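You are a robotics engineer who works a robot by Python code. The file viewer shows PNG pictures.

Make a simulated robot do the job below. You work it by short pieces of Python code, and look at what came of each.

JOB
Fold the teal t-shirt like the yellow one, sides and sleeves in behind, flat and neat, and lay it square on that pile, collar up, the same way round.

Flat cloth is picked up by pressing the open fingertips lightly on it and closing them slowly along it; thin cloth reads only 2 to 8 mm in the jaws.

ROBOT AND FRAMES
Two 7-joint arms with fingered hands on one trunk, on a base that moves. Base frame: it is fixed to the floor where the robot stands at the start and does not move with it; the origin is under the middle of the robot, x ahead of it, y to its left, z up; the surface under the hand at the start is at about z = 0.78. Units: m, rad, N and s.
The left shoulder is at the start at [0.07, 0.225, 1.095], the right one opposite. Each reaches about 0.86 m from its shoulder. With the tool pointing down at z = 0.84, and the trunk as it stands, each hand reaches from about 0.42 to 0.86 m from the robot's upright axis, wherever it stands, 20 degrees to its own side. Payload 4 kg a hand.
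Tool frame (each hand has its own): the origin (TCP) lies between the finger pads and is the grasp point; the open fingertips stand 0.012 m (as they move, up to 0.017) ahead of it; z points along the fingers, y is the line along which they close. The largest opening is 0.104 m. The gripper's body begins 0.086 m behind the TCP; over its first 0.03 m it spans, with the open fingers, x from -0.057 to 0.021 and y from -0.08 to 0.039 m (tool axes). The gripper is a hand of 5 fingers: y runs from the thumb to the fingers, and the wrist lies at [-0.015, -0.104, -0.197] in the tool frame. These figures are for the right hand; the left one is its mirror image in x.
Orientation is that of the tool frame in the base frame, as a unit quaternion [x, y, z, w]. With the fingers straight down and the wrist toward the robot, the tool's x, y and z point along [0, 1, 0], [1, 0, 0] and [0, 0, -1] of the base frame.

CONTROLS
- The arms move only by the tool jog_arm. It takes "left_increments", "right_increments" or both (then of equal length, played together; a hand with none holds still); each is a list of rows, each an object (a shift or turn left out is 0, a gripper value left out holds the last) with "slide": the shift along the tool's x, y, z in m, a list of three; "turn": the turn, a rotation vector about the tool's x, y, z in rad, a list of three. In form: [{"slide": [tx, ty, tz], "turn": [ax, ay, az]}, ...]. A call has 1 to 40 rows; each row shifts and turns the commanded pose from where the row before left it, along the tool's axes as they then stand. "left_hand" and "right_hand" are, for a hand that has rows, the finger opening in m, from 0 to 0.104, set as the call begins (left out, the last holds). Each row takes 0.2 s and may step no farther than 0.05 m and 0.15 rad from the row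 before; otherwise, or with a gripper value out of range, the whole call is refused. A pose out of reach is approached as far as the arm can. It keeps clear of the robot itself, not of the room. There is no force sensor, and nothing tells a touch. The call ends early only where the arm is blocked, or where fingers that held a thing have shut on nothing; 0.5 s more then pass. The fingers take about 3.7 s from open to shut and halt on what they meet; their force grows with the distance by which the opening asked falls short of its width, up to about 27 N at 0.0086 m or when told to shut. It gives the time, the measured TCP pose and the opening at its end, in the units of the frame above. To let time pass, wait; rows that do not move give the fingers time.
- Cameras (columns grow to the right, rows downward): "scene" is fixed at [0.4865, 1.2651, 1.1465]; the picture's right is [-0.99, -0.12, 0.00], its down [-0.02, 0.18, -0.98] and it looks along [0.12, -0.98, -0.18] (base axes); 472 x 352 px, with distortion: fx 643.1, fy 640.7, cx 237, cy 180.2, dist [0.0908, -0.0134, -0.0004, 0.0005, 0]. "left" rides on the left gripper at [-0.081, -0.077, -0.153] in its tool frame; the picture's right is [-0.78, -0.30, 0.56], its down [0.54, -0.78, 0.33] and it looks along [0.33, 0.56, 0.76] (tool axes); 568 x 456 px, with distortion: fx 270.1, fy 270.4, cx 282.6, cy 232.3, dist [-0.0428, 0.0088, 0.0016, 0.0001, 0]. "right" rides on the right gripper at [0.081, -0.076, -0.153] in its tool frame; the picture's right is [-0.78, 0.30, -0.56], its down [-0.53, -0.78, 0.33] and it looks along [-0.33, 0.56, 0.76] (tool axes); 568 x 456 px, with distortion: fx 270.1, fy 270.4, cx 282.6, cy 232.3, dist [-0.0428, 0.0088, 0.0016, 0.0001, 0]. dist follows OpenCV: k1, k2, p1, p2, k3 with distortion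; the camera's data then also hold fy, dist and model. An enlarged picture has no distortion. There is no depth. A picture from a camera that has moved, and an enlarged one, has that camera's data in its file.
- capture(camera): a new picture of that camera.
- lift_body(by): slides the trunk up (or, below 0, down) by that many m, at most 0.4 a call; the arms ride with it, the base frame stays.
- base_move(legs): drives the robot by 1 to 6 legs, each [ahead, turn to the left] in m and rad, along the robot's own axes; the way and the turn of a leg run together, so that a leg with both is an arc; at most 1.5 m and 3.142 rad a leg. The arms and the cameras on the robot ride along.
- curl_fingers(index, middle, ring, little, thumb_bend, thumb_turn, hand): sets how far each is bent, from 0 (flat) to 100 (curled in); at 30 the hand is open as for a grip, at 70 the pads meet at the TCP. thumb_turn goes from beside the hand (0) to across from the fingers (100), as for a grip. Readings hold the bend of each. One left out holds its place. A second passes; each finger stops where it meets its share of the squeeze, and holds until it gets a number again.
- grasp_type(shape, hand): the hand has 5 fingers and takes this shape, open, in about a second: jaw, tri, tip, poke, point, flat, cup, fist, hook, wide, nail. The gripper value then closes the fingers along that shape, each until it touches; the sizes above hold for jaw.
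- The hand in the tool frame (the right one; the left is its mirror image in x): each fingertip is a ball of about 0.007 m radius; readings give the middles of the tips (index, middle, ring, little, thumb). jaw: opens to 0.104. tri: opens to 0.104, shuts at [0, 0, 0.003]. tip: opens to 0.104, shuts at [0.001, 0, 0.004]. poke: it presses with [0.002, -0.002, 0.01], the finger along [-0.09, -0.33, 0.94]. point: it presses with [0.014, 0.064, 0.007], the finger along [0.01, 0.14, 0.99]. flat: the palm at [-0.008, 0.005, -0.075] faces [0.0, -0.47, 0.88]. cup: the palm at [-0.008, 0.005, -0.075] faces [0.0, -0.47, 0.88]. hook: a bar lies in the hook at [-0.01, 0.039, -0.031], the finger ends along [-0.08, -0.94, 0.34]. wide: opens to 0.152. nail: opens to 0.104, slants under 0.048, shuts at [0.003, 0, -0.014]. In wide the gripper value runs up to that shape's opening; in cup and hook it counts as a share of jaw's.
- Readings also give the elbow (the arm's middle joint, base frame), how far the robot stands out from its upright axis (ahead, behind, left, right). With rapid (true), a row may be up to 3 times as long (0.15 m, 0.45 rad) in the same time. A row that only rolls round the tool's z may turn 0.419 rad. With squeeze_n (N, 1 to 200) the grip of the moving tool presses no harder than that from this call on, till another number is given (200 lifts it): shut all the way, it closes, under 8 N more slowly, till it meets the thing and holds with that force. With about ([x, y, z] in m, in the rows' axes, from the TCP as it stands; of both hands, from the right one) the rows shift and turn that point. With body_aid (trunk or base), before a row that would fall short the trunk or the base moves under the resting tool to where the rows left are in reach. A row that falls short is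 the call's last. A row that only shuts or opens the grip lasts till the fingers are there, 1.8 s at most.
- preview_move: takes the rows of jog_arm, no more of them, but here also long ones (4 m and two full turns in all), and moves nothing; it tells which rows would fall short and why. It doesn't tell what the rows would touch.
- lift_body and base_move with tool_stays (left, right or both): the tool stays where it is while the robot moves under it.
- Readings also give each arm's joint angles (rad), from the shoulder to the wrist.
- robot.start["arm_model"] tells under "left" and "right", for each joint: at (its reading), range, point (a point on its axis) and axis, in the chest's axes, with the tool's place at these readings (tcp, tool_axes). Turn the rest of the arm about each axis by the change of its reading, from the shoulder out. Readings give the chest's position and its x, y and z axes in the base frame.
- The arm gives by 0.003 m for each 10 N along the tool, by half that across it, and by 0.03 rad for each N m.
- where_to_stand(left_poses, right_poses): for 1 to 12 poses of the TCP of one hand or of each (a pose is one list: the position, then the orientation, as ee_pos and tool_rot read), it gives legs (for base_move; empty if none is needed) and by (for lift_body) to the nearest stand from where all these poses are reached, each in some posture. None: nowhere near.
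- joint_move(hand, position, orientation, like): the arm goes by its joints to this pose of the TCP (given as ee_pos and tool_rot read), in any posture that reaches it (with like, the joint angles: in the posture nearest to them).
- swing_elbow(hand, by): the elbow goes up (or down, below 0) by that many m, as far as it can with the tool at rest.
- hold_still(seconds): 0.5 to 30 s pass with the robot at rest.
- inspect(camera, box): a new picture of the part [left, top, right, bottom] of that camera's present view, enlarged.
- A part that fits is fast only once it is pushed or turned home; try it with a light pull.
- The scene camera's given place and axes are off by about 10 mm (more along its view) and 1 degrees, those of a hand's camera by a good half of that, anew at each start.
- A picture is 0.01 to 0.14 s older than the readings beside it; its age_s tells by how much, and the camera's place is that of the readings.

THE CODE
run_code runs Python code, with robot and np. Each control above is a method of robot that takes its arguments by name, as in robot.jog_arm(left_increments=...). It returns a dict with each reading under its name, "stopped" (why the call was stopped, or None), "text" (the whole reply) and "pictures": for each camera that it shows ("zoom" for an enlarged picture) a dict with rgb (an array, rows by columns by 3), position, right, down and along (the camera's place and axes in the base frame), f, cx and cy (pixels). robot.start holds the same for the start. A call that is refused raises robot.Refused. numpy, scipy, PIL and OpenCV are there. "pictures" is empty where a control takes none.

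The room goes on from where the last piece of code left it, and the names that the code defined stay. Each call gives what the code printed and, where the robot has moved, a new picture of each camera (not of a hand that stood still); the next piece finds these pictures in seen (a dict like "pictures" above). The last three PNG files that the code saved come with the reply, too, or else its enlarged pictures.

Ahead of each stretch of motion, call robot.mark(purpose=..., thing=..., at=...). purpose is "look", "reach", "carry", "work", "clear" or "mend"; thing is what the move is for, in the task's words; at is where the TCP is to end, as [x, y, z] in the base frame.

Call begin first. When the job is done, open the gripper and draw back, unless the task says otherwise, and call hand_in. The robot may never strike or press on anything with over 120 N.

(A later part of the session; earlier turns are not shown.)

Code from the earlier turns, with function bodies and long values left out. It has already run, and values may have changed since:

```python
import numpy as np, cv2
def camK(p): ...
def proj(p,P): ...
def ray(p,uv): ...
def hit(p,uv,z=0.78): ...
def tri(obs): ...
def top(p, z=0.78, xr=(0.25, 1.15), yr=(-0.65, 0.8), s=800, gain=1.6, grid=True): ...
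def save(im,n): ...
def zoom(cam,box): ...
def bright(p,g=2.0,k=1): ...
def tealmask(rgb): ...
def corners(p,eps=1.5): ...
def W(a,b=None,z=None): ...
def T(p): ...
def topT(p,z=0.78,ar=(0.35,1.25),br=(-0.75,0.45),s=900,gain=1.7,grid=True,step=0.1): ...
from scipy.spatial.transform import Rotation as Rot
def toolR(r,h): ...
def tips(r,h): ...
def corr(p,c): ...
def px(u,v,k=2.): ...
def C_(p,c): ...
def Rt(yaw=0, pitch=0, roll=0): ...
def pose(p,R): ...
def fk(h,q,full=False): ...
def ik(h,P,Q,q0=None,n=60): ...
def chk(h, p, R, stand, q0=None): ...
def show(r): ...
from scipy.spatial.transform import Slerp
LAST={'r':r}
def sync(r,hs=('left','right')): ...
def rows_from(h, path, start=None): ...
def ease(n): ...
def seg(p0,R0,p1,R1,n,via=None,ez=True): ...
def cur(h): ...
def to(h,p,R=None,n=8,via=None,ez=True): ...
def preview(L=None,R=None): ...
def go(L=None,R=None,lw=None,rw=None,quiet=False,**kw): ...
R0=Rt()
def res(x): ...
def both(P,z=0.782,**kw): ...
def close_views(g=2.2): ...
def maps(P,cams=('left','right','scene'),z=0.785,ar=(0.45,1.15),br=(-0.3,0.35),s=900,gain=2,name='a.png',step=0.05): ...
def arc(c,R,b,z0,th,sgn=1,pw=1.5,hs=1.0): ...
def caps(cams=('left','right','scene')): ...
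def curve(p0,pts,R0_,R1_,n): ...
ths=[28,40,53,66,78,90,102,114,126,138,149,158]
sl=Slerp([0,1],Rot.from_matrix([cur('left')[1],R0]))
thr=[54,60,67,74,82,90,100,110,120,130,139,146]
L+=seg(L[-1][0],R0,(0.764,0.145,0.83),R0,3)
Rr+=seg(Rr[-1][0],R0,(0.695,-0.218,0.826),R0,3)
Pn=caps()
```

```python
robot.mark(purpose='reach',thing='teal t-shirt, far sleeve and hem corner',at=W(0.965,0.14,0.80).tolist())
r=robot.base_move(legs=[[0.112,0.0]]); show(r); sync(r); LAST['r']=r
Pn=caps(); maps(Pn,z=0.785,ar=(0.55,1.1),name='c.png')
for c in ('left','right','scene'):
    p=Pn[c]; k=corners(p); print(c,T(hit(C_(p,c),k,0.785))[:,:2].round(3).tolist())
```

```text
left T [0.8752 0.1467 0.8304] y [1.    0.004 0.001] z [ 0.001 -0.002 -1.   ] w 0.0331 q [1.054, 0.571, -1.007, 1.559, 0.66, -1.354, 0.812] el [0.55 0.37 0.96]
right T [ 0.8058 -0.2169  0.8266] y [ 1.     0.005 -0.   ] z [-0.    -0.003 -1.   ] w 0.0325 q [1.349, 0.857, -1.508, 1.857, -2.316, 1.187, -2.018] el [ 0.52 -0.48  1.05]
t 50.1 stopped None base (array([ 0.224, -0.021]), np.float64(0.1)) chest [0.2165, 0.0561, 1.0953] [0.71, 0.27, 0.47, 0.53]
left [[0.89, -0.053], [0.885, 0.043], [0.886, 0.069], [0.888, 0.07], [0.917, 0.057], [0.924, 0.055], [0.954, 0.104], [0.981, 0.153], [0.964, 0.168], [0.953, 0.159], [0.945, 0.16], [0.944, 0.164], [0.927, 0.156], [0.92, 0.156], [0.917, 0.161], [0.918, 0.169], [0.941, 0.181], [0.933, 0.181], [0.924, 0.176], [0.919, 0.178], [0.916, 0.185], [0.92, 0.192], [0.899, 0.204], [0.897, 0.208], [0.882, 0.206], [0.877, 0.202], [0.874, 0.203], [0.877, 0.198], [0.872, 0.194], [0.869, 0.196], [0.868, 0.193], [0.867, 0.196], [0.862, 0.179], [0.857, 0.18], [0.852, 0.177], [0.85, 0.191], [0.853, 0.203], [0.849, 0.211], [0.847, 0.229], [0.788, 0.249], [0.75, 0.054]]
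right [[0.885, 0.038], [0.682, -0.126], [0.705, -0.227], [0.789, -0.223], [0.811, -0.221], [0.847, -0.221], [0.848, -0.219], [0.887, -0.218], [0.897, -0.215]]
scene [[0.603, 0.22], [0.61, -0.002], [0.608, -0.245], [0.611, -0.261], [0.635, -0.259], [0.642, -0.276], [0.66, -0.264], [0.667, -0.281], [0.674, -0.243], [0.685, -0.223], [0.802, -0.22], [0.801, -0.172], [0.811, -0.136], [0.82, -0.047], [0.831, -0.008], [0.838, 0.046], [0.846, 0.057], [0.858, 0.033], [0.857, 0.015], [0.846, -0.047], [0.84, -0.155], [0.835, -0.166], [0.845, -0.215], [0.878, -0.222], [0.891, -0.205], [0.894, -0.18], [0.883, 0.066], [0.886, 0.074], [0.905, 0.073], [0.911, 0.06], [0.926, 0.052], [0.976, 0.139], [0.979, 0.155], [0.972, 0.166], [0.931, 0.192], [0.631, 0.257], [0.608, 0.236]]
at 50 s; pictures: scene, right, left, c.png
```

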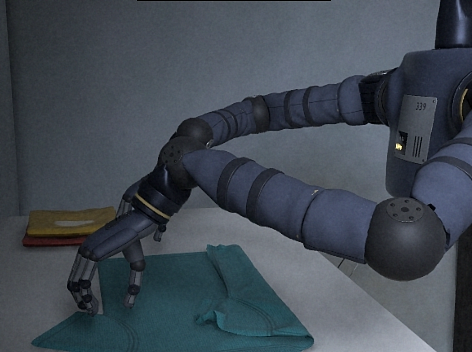

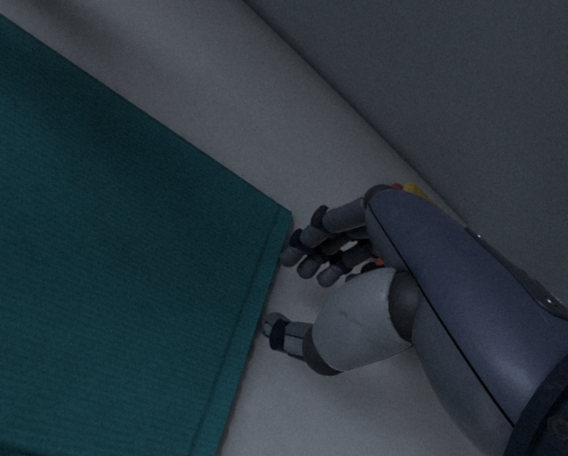

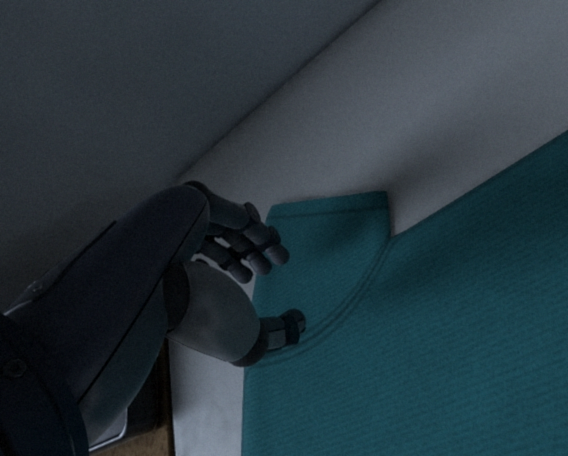

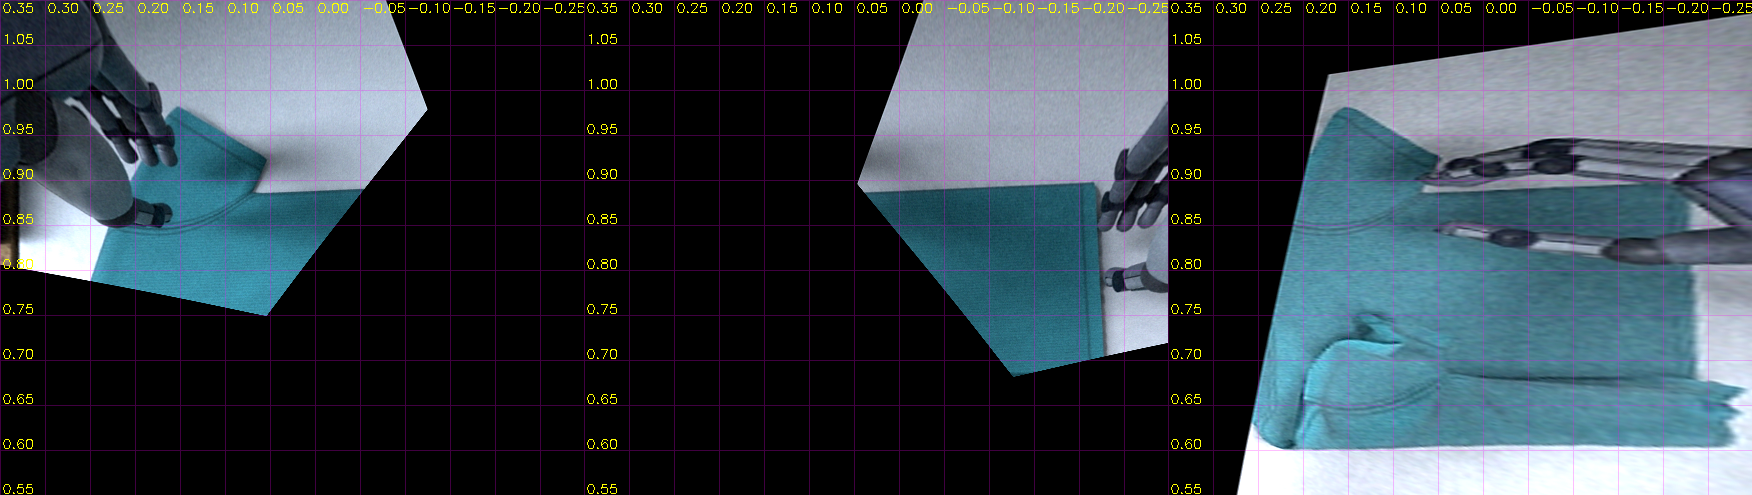

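```python
Zs5=zoom('scene',[175,280,320,352]); save(bright(Zs5,1.9,2),'a.png')
Zs6=zoom('scene',[185,230,265,280]); save(bright(Zs6,1.9,2),'b.png')
a=topT(C_(Pn['left'],'left'),z=0.785,ar=(0.85,1.03),br=(0.02,0.22),s=3300,step=0.02,gain=2.2); b=topT(C_(Pn['right'],'right'),z=0.785,ar=(0.8,0.98),br=(-0.3,-0.1),s=3300,step=0.02,gain=2.2)
save(np.hstack([a[:590],b[:590]]),'c.png')
```

```text
at 50 s; pictures: a.png, b.png, c.png
```

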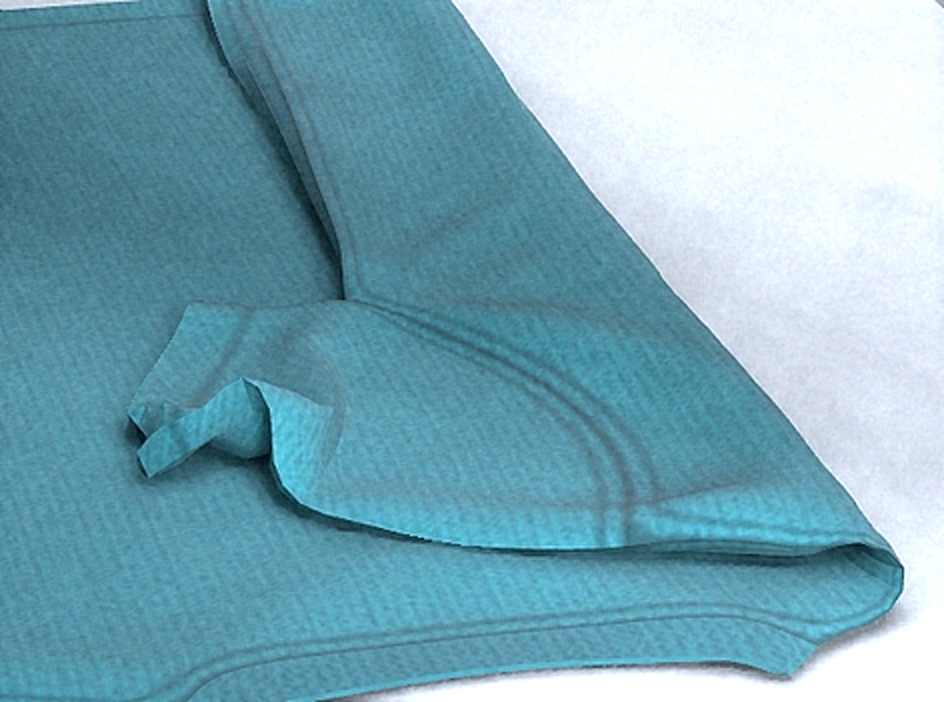

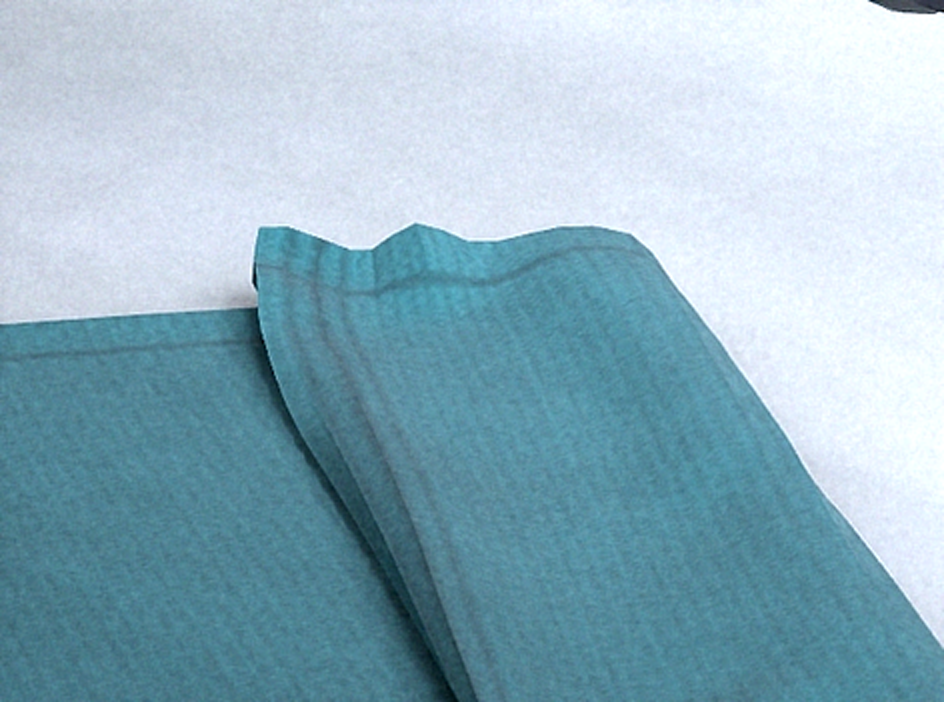

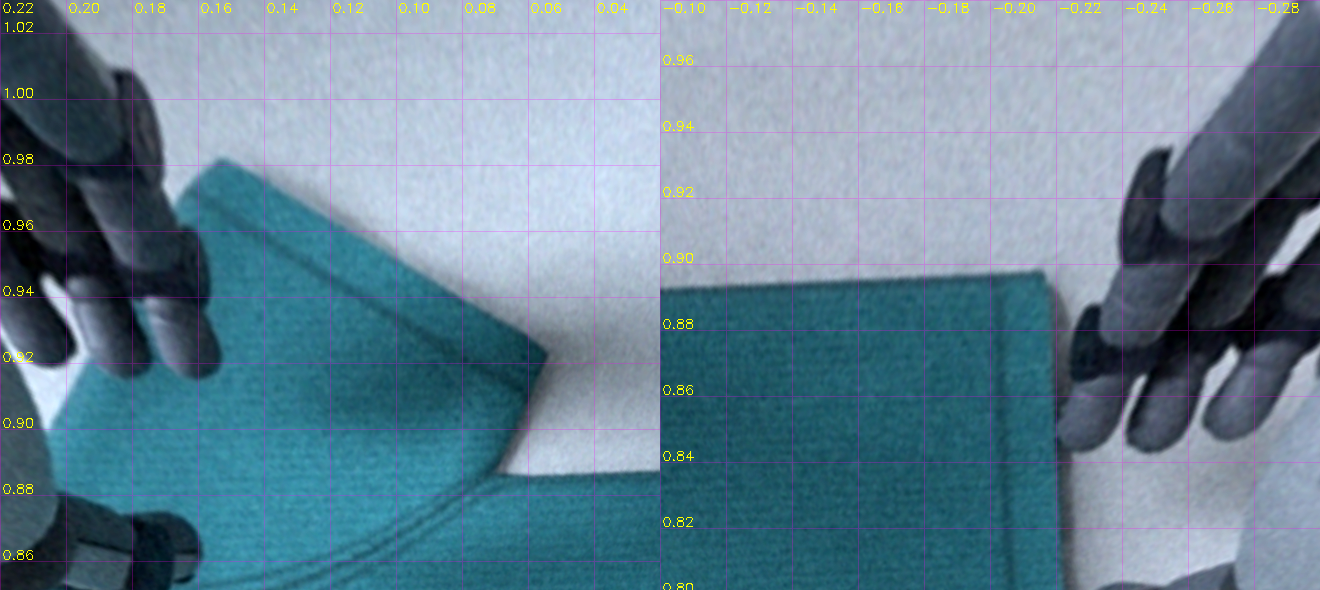

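```python
L=to('left',(0.977,0.147,0.791),R0,n=8,via=[(0.94,0.147,0.835),(0.977,0.147,0.83)]); Rr=to('right',(0.894,-0.203,0.7915),R0,n=8,via=[(0.86,-0.208,0.832),(0.894,-0.203,0.828)])
preview(L,Rr)
robot.mark(purpose='reach',thing='teal t-shirt, far sleeve and hem corner',at=W(0.977,0.147,0.791).tolist())
r=go(L,Rr)
for h in ('left','right'): print(T(tips(r,h)).round(4),r[h+'_bend'])
close_views()
save(bright(zoom('scene',[10,225,200,352]),1.8,2),'b.png')
```

```text
every row is in reach
left fingertips at the last pose, as now bent (base frame): [[0.897, 0.465, 0.787], [0.891, 0.481, 0.787], [0.886, 0.496, 0.791], [0.882, 0.512, 0.803], [0.849, 0.455, 0.788]]
right fingertips at the last pose, as now bent (base frame): [[0.931, 0.119, 0.787], [0.936, 0.103, 0.787], [0.942, 0.088, 0.791], [0.95, 0.074, 0.803], [0.888, 0.098, 0.788]]
left err mm [ 0.1 -0.2  2.1] rot [-0.07 -0.09 -0.23]
right err mm [0.1 0.5 2.1] rot [0.07 0.09 0.18]
left T [0.9771 0.1468 0.7931] y [1.    0.004 0.001] z [ 0.001 -0.002 -1.   ] w 0.0336 q [1.154, 0.311, -1.0, 0.925, 0.675, -1.082, 0.552] el [0.59 0.29 0.98]
right T [ 0.8941 -0.2025  0.7936] y [ 1.    -0.003 -0.001] z [-0.001  0.002 -1.   ] w 0.0328 q [1.325, 0.632, -1.511, 1.428, -2.278, 1.04, -2.168] el [ 0.56 -0.42  1.03]
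t 52.2 stopped None base (array([ 0.224, -0.021]), np.float64(0.1)) chest [0.2159, 0.0559, 1.0955] [0.81, 0.27, 0.39, 0.47]
[[0.9995 0.141  0.7889]
 [0.9999 0.1581 0.7886]
 [0.9997 0.1738 0.793 ]
 [1.0023 0.1901 0.8052]
 [0.9521 0.1459 0.7896]] [58.0, 58.0, 58.0, 58.0, 57.0, 100.0]
[[ 0.9174 -0.1972  0.79  ]
 [ 0.9172 -0.2135  0.7902]
 [ 0.9173 -0.2296  0.794 ]
 [ 0.9204 -0.2452  0.805 ]
 [ 0.8708 -0.2015  0.7902]] [57.0, 58.0, 58.0, 58.0, 57.0, 100.0]
at 52 s; pictures: scene, right, left, a.png, b.png
```

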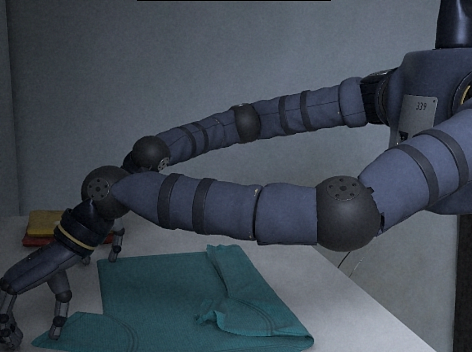

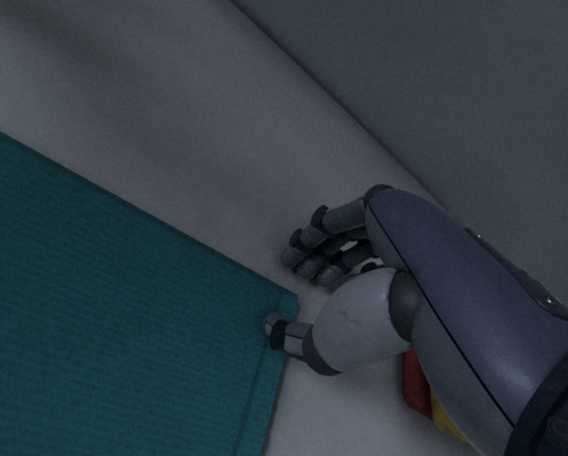

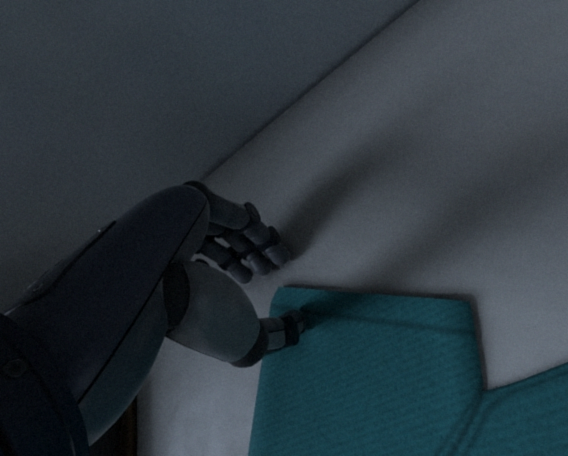

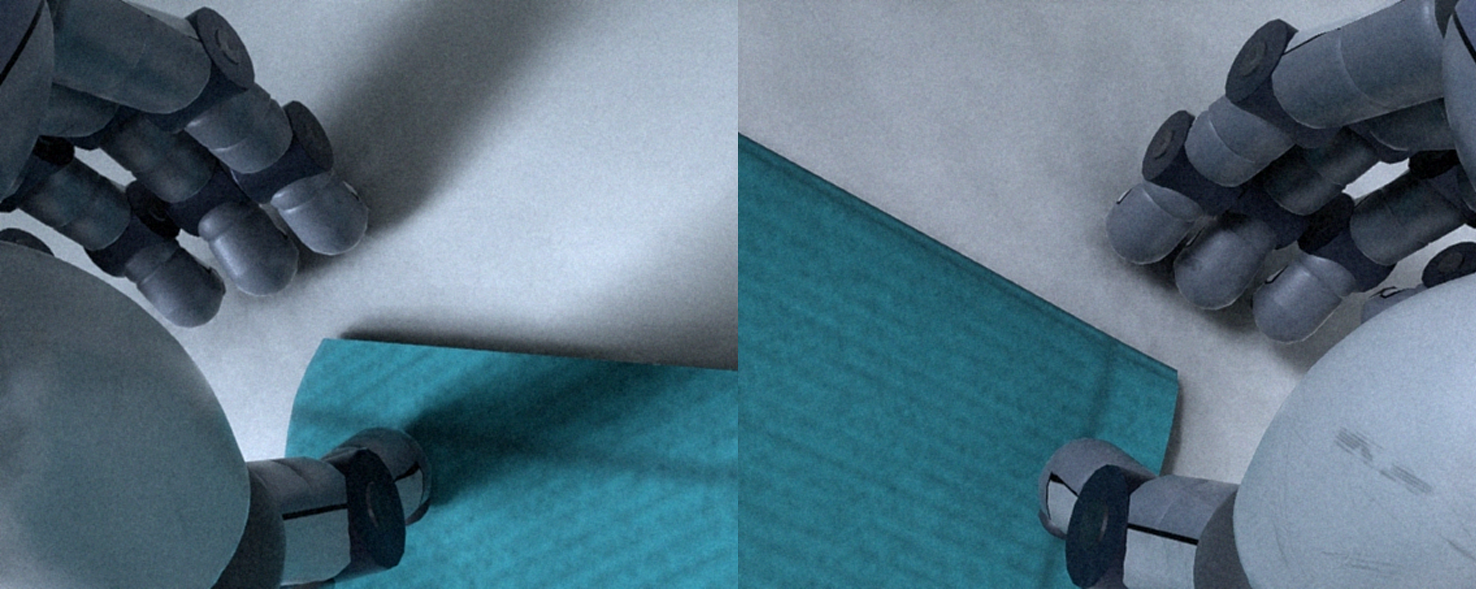

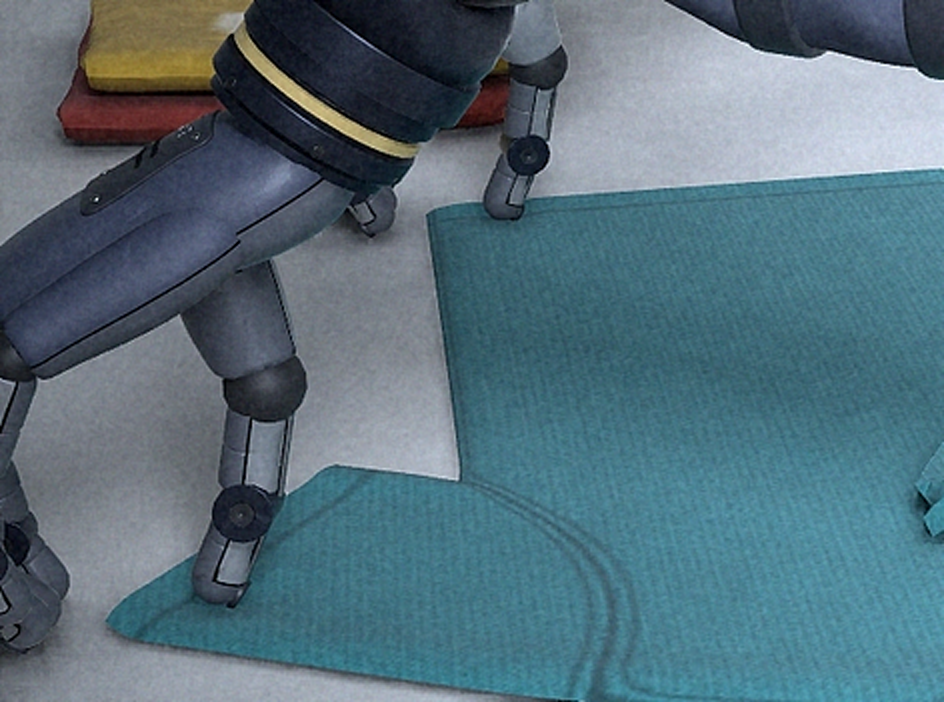

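```python
robot.mark(purpose='work',thing='teal t-shirt, pinch far sleeve and hem corner',at=W(0.961,0.147,0.791).tolist())
L=to('left',(0.961,0.147,0.7913),n=6,ez=False); Rr=to('right',(0.878,-0.203,0.7918),n=6,ez=False)
r=go(L+[L[-1]]*2,Rr+[Rr[-1]]*2,lw=0.0,rw=0.0,squeeze_n=10)
for h in ('left','right'): print(T(tips(r,h)).round(4),r[h+'_bend'])
a=np.hstack([bright(zoom('left',[215,200,365,350]),2.6,1.1),bright(zoom('right',[205,200,355,350]),2.4,1.1)])
robot.mark(purpose='work',thing='teal t-shirt, fold far side and sleeve in',at=W(0.66,0.147,0.81).tolist())
r=go(to('left',(0.932,0.147,0.83),n=4,via=(0.955,0.147,0.812)),to('right',(0.864,-0.203,0.815),n=4,via=(0.876,-0.203,0.805)))
for h in ('left','right'): print(T(tips(r,h)).round(4),r[h+'_bend'])
b=np.hstack([bright(zoom('left',[215,200,365,350]),2.6,1.1),bright(zoom('right',[205,200,355,350]),2.4,1.1)])
save(np.vstack([a,b]),'a.png')
save(bright(zoom('scene',[10,225,200,352]),1.8,2),'b.png')
Pn=caps(); maps(Pn,z=0.785,ar=(0.55,1.1),name='c.png')
```

```text
left err mm [ 0.4 -0.9  2.8] rot [-0.29 -0.21 -0.23]
right err mm [-0.3  0.6  2.5] rot [-0.09  0.07  0.18]
left T [0.9614 0.1461 0.7941] y [1.    0.004 0.005] z [ 0.005 -0.004 -1.   ] w 0.0 q [1.121, 0.358, -1.0, 1.044, 0.656, -1.122, 0.602] el [0.58 0.3  0.97]
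right T [ 0.8777 -0.2024  0.7943] y [ 1.    -0.003  0.002] z [ 0.002  0.001 -1.   ] w 0.0 q [1.319, 0.668, -1.515, 1.511, -2.302, 1.063, -2.124] el [ 0.56 -0.43  1.03]
t 54.3 stopped None base (array([ 0.224, -0.021]), np.float64(0.1)) chest [0.2156, 0.0559, 1.0953] [0.78, 0.27, 0.4, 0.48]
[[0.9655 0.1397 0.7889]
 [0.961  0.1576 0.789 ]
 [0.9606 0.1736 0.7937]
 [0.9634 0.1887 0.8057]
 [0.9564 0.1457 0.7893]] [70.0, 71.0, 72.0, 72.0, 70.0, 100.0]
[[ 0.8796 -0.1964  0.7898]
 [ 0.8808 -0.215   0.7897]
 [ 0.8782 -0.2303  0.7944]
 [ 0.8793 -0.2457  0.8063]
 [ 0.8707 -0.2029  0.7919]] [70.0, 71.0, 72.0, 72.0, 70.0, 100.0]
left err mm [-0.   0.7 -1.2] rot [-0.07 -0.09 -0.3 ]
right err mm [ 0.5 -0.3  0.1] rot [ 0.09 -0.07  0.18]
left T [0.932  0.1477 0.8288] y [1.    0.005 0.001] z [ 0.001 -0.002 -1.   ] w 0.0 q [1.127, 0.454, -1.005, 1.269, 0.679, -1.253, 0.684] el [0.57 0.33 0.98]
right T [ 0.8645 -0.2033  0.8151] y [ 1.    -0.003 -0.002] z [-0.002 -0.001 -1.   ] w 0.0 q [1.349, 0.709, -1.503, 1.597, -2.286, 1.121, -2.105] el [ 0.55 -0.44  1.04]
t 56.0 stopped None base (array([ 0.224, -0.021]), np.float64(0.1)) chest [0.2169, 0.0565, 1.0952] [0.75, 0.27, 0.44, 0.5]
[[0.9376 0.1412 0.824 ]
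 [0.9326 0.1587 0.8254]
 [0.9335 0.1757 0.8282]
 [0.9362 0.1899 0.8407]
 [0.9306 0.1477 0.8271]] [69.0, 71.0, 71.0, 71.0, 70.0, 100.0]
[[ 0.8659 -0.1962  0.8112]
 [ 0.8676 -0.2142  0.8104]
 [ 0.865  -0.2312  0.8152]
 [ 0.8661 -0.2466  0.8271]
 [ 0.8588 -0.2039  0.8129]] [70.0, 71.0, 72.0, 72.0, 70.0, 100.0]
at 56 s; pictures: scene, right, left, a.png, b.png, c.png
```

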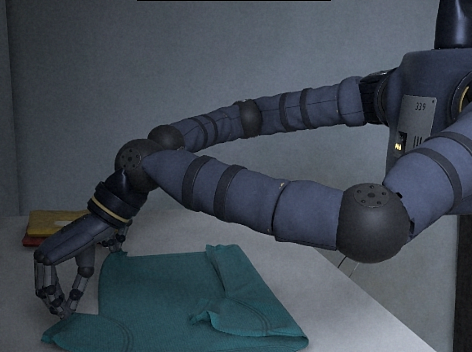

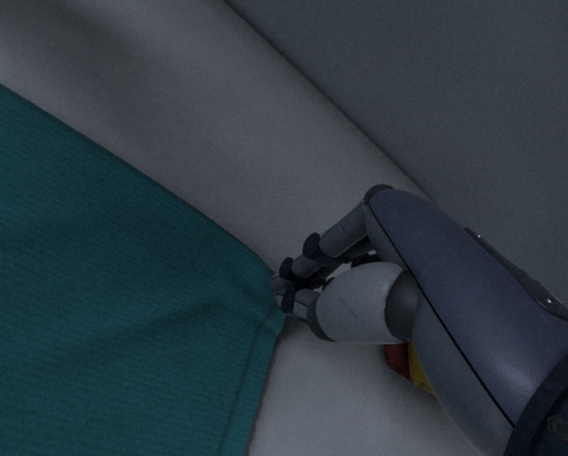

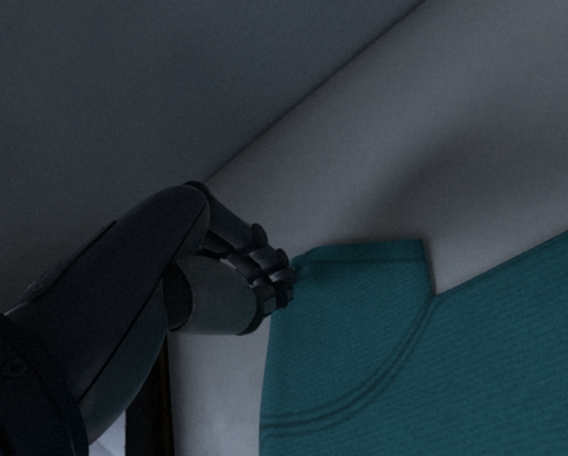

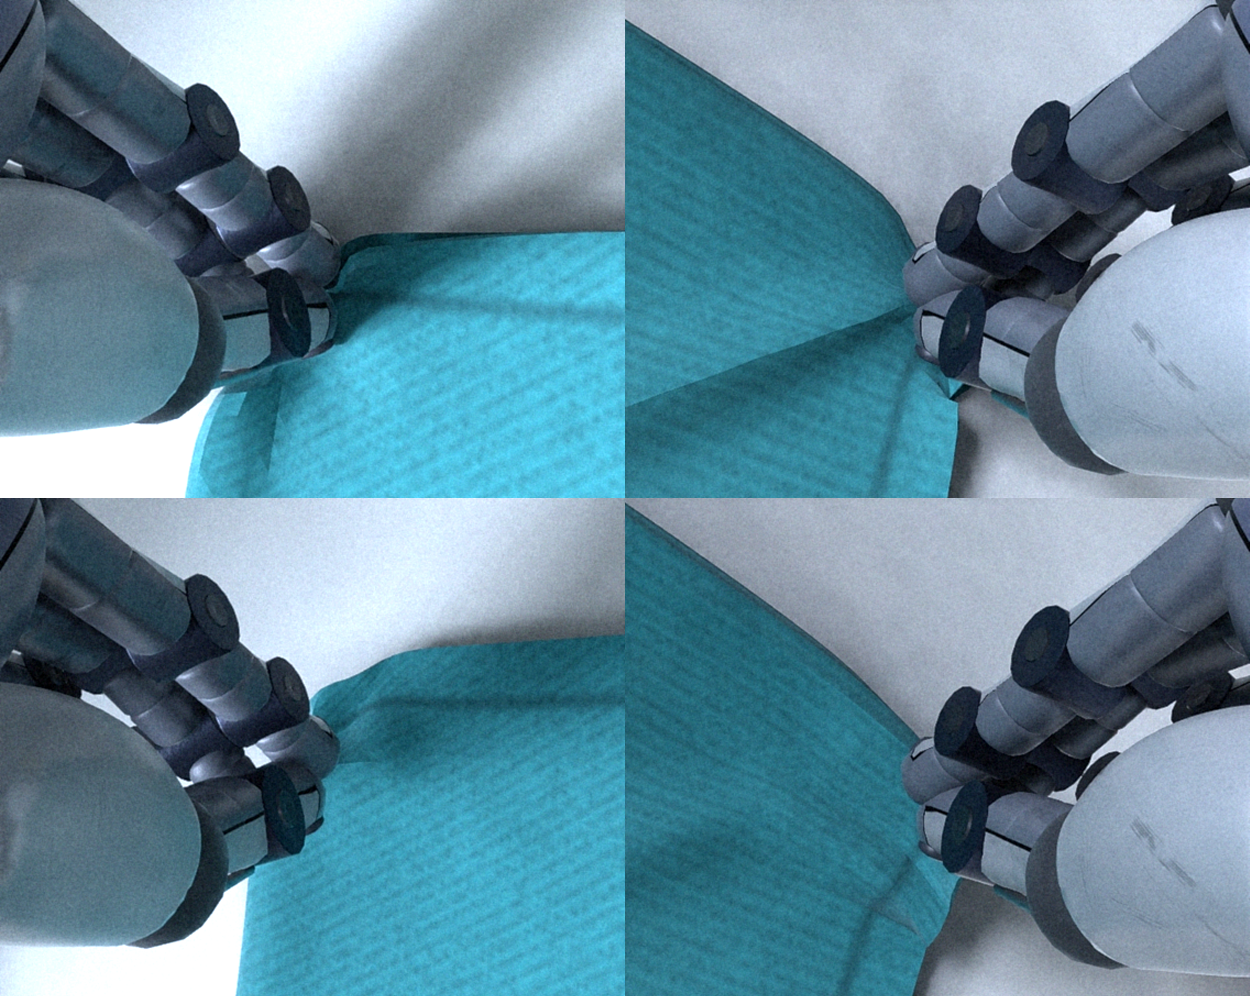

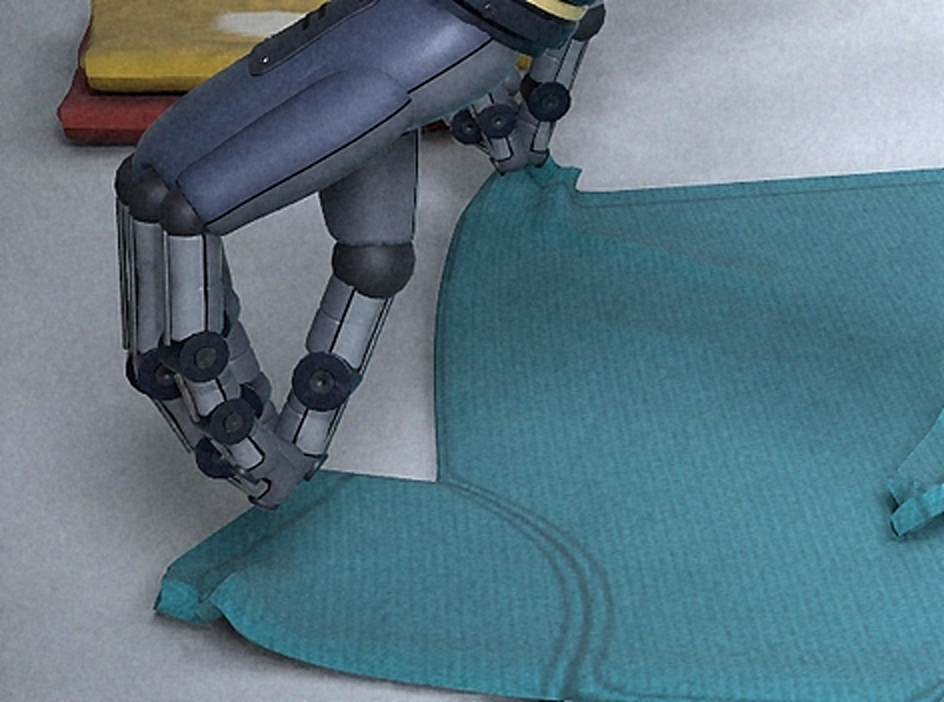

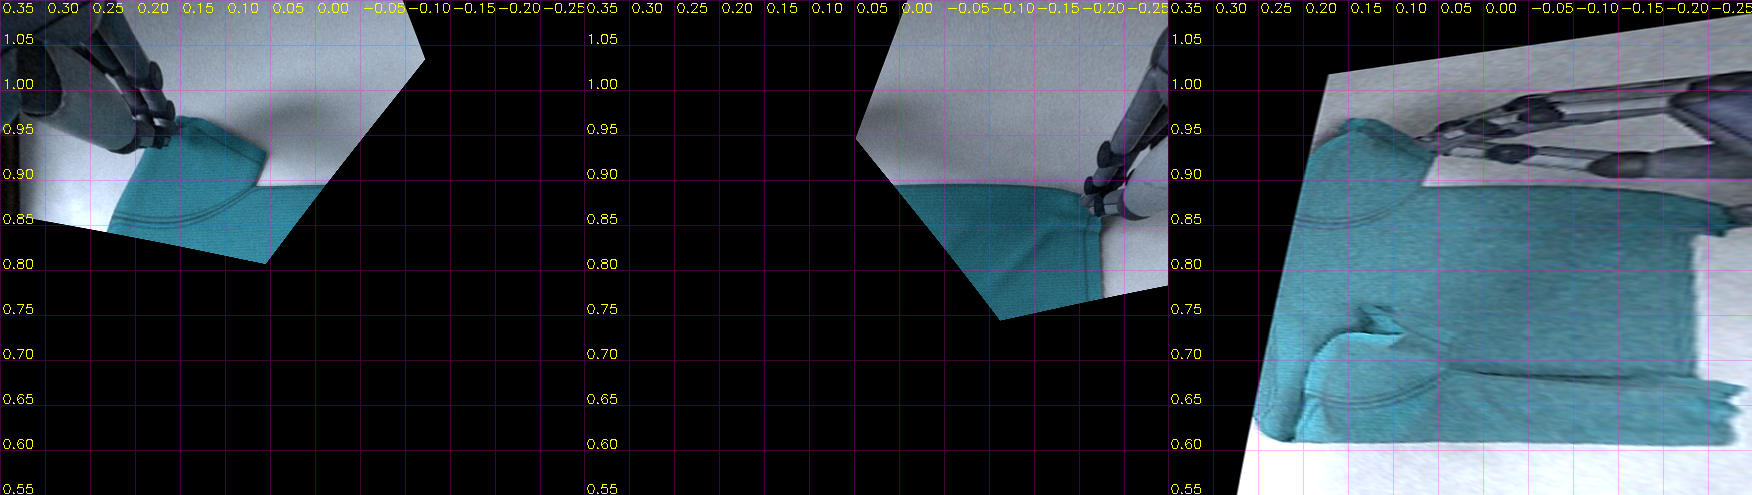

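```python
robot.mark(purpose='mend',thing='teal t-shirt, grip far sleeve again',at=W(0.957,0.142,0.791).tolist())
L=to('left',(0.957,0.142,0.822),n=6); L+=seg(L[-1][0],R0,(0.957,0.142,0.791),R0,4)
r=go(L,None,lw=0.037)
print(T(tips(r,'left')).round(4),r['left_bend'])
a=bright(zoom('left',[215,200,365,350]),2.6,1.3)
save(a,'a.png')
save(bright(zoom('scene',[0,270,130,352]),1.8,2),'b.png')
```

```text
left err mm [0.1 0.2 1.7] rot [-0.07 -0.09 -0.23]
left T [0.9571 0.1422 0.7927] y [1.    0.004 0.001] z [ 0.001 -0.002 -1.   ] w 0.0386 q [1.117, 0.365, -1.012, 1.072, 0.654, -1.134, 0.627] el [0.58 0.31 0.97]
right T [ 0.8638 -0.2031  0.8148] y [ 1.    -0.003 -0.002] z [-0.002 -0.001 -1.   ] w 0.0 q [1.347, 0.709, -1.504, 1.597, -2.288, 1.119, -2.105] el [ 0.55 -0.44  1.04]
t 58.6 stopped None base (array([ 0.224, -0.021]), np.float64(0.1)) chest [0.2164, 0.0561, 1.0954] [0.8, 0.27, 0.41, 0.5]
[[0.9842 0.1361 0.7885]
 [0.9813 0.1528 0.7885]
 [0.9824 0.1698 0.7926]
 [0.9844 0.1849 0.8056]
 [0.9304 0.1421 0.7893]] [56.0, 56.0, 56.0, 56.0, 54.0, 100.0]
at 59 s; pictures: scene, left, a.png, b.png
```

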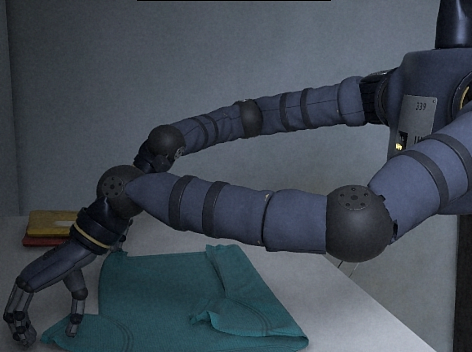

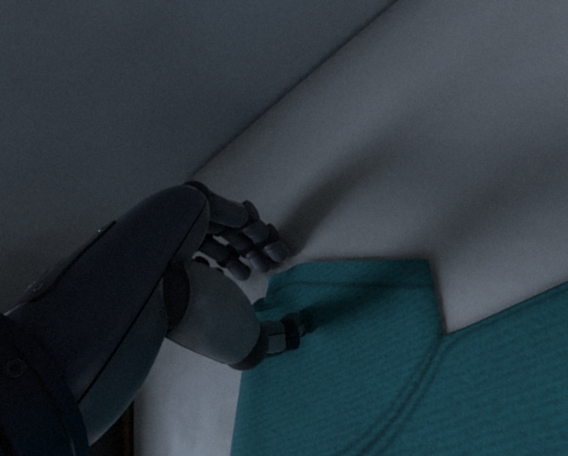

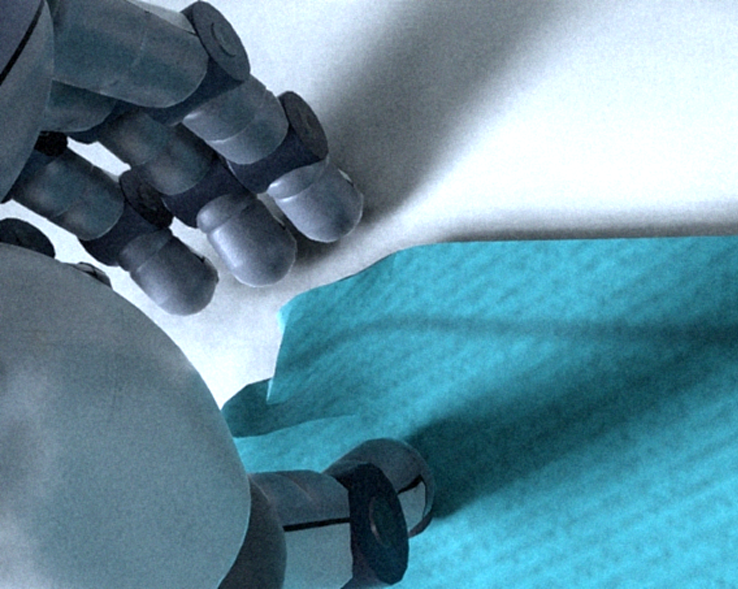

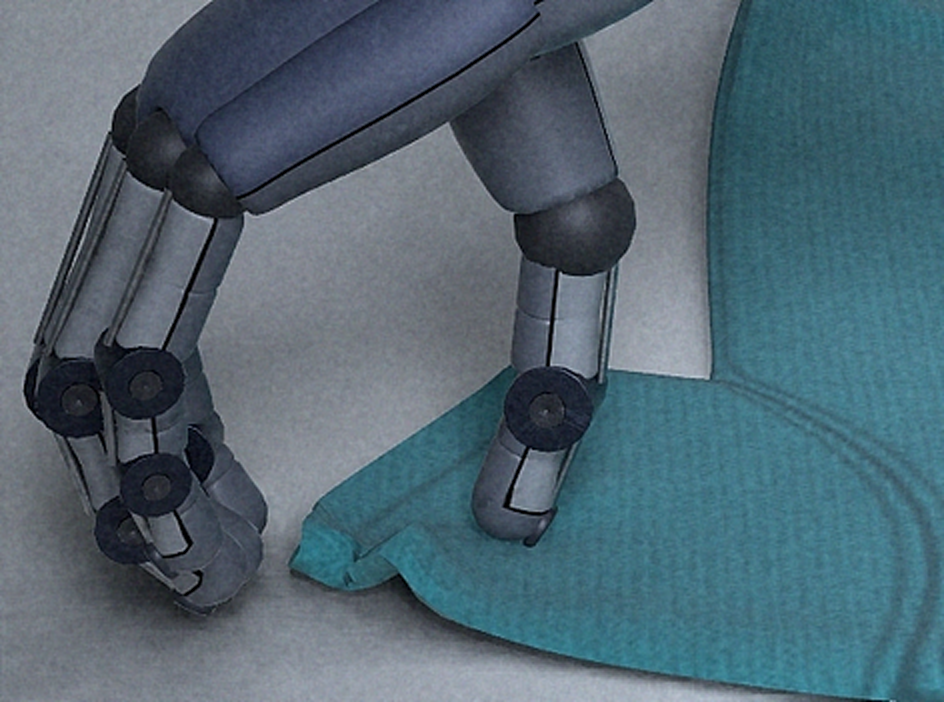

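```python
L=to('left',(0.939,0.142,0.7913),n=7,ez=False)
r=go(L+[L[-1]]*2,None,lw=0.0,squeeze_n=10,quiet=True)
a=bright(zoom('left',[215,200,365,350]),2.6,1.3)
robot.mark(purpose='work',thing='teal t-shirt, fold far side and sleeve in',at=W(0.67,0.145,0.81).tolist())
r=go(to('left',(0.918,0.143,0.83),n=4,via=(0.936,0.142,0.812)),None)
print(T(tips(r,'left')).round(4),r['left_bend'])
save(np.hstack([a,bright(zoom('left',[215,200,365,350]),2.6,1.3)]),'a.png')
save(bright(zoom('scene',[10,225,200,352]),1.8,2),'b.png')
Pn=caps(); maps(Pn,z=0.785,ar=(0.55,1.1),name='c.png')
```

```text
left err mm [-0.1  0.1 -0.6] rot [-0.07 -0.09 -0.3 ]
left T [0.9179 0.1431 0.8294] y [1.    0.005 0.001] z [ 0.001 -0.002 -1.   ] w 0.0 q [1.108, 0.478, -1.009, 1.346, 0.668, -1.285, 0.724] el [0.57 0.34 0.97]
right T [ 0.8643 -0.2031  0.8143] y [ 1.    -0.003 -0.002] z [-0.002 -0.001 -1.   ] w 0.0 q [1.347, 0.709, -1.504, 1.597, -2.288, 1.119, -2.105] el [ 0.55 -0.44  1.04]
t 62.2 stopped None base (array([ 0.224, -0.021]), np.float64(0.1)) chest [0.217, 0.0565, 1.0955] [0.74, 0.27, 0.44, 0.5]
[[0.9212 0.1363 0.8253]
 [0.9212 0.1544 0.8234]
 [0.917  0.1711 0.8298]
 [0.92   0.1862 0.8413]
 [0.9089 0.1427 0.8254]] [70.0, 70.0, 72.0, 72.0, 70.0, 100.0]
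at 62 s; pictures: scene, left, a.png, b.png, c.png
```

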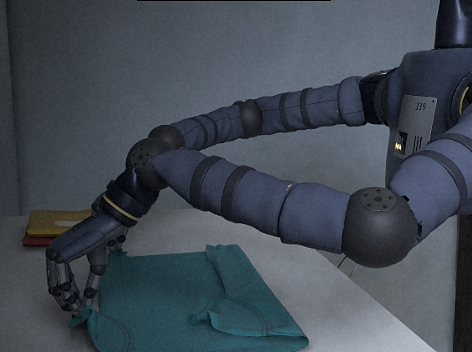

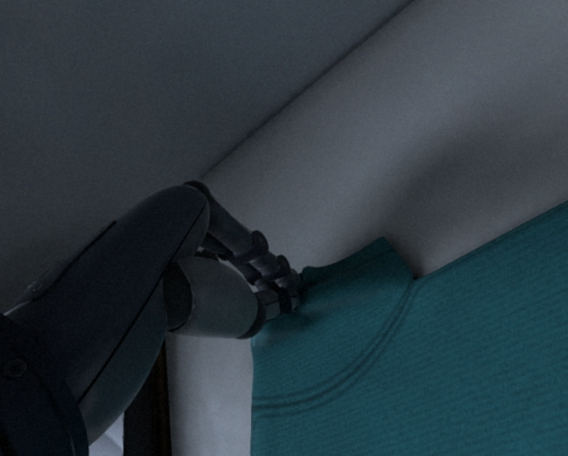

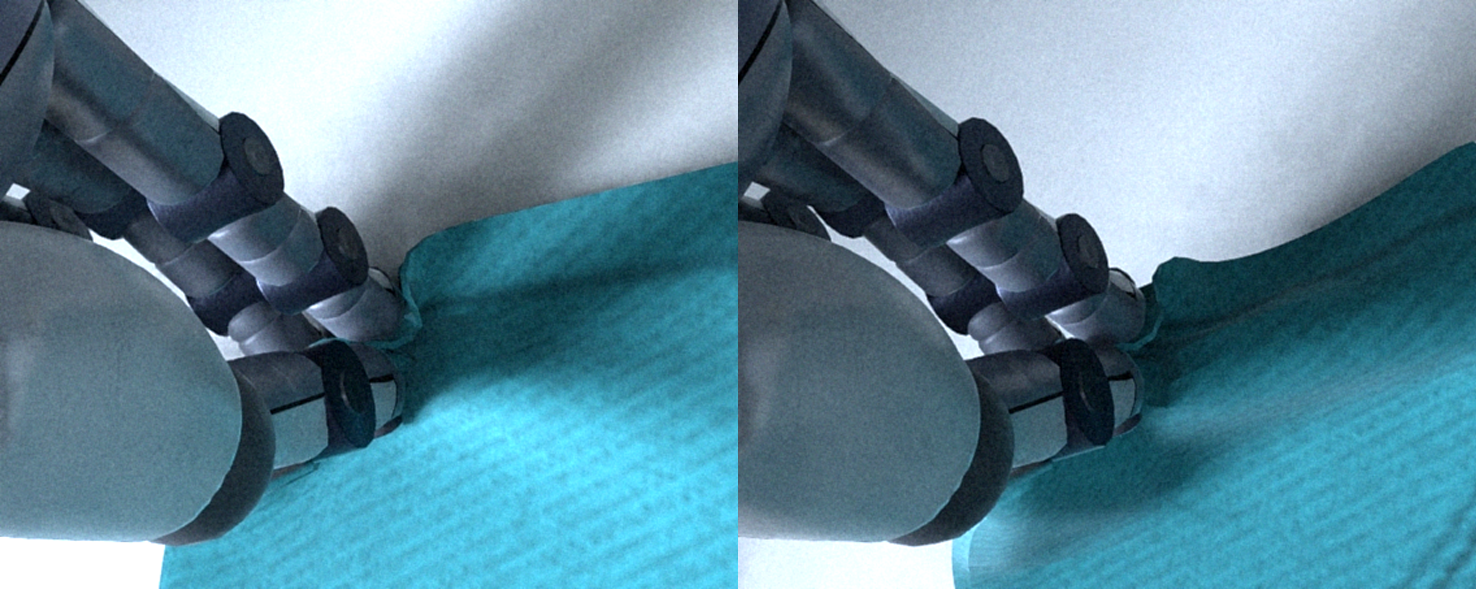

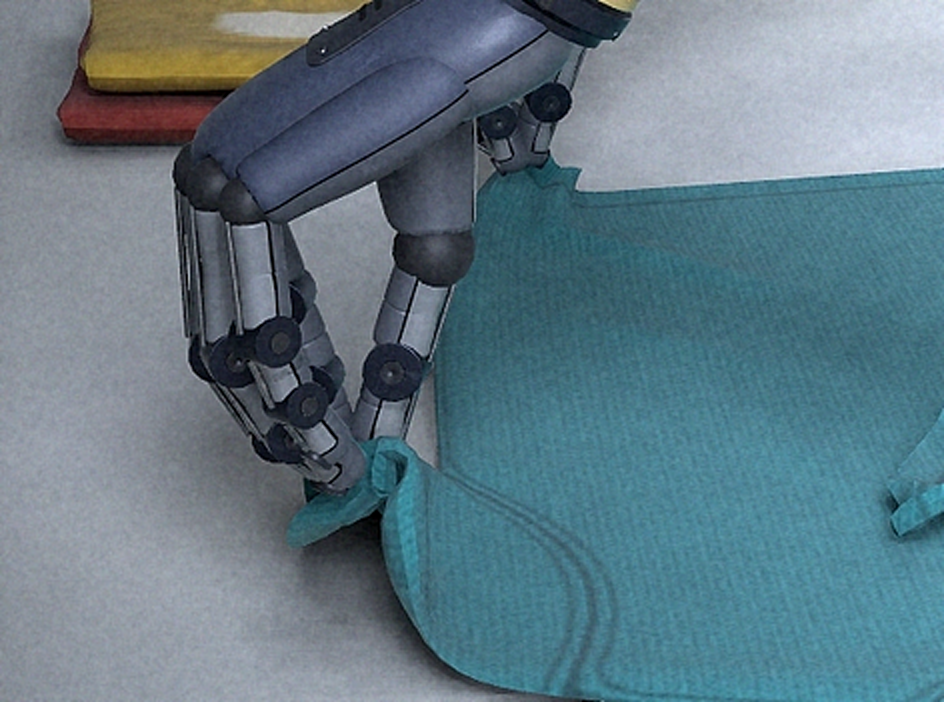

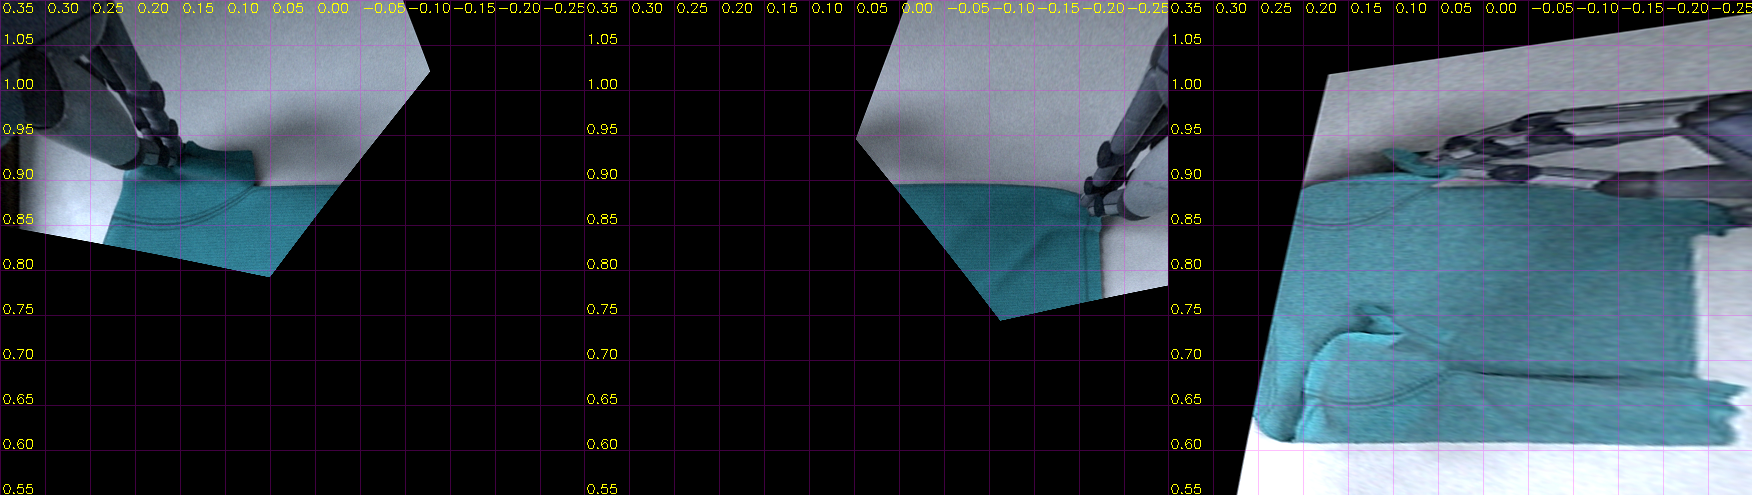

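```python
ths=[32,44,56,68,79,90,102,114,126,138,148]
L=[(arc(0.812,0.128-0.008*max(0,(t-90)/60),0.143,0.788,t,sgn=-1,pw=1.35),R0) for i,t in enumerate(ths)]
thr=[38,48,58,68,79,90,101,112,123,134,144]
Rr=[(arc(0.812,0.067-0.007*max(0,(t-90)/55),-0.203,0.788,t,sgn=-1,pw=1.35),R0) for t in thr]
print(np.hstack([np.array([p for p,_ in L]),np.array([p for p,_ in Rr])]).round(3))
robot.mark(purpose='work',thing='teal t-shirt, fold far side and sleeve in',at=W(0.70,0.143,0.812).tolist())
r=go(L,Rr)
save(bright(zoom('scene',[90,190,340,352]),1.7,2),'b.png')
Pn=caps(); maps(Pn,z=0.788,ar=(0.55,0.95),s=1000,name='c.png')
```

```text
[[ 0.905  0.143  0.846  0.857 -0.203  0.823]
 [ 0.89   0.143  0.863  0.85  -0.203  0.83 ]
 [ 0.873  0.143  0.879  0.843 -0.203  0.837]
 [ 0.855  0.143  0.894  0.834 -0.203  0.843]
 [ 0.835  0.143  0.907  0.824 -0.203  0.85 ]
 [ 0.812  0.143  0.916  0.812 -0.203  0.855]
 [ 0.787  0.143  0.904  0.8   -0.203  0.849]
 [ 0.767  0.143  0.889  0.791 -0.203  0.841]
 [ 0.75   0.143  0.873  0.783 -0.203  0.833]
 [ 0.735  0.143  0.857  0.776 -0.203  0.825]
 [ 0.724  0.143  0.843  0.771 -0.203  0.818]]
left err mm [-0.1  0.4 -1.3] rot [0.16 0.03 0.12]
right err mm [0.4 0.1 0. ] rot [ 0.03 -0.16  0.18]
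left T [0.7241 0.1434 0.8415] y [ 1.    -0.002 -0.003] z [-0.003  0.    -1.   ] w 0.0 q [0.892, 0.787, -0.977, 2.171, 0.628, -1.6, 1.084] el [0.49 0.43 0.95]
right T [ 0.7709 -0.2029  0.8182] y [ 1.    -0.003 -0.   ] z [-0.    -0.003 -1.   ] w 0.0 q [1.314, 0.876, -1.517, 1.986, -2.384, 1.25, -1.908] el [ 0.51 -0.49  1.04]
t 64.8 stopped None base (array([ 0.224, -0.021]), np.float64(0.1)) chest [0.217, 0.0566, 1.0963] [0.59, 0.27, 0.52, 0.53]
at 65 s; pictures: scene, right, left, b.png, c.png
```

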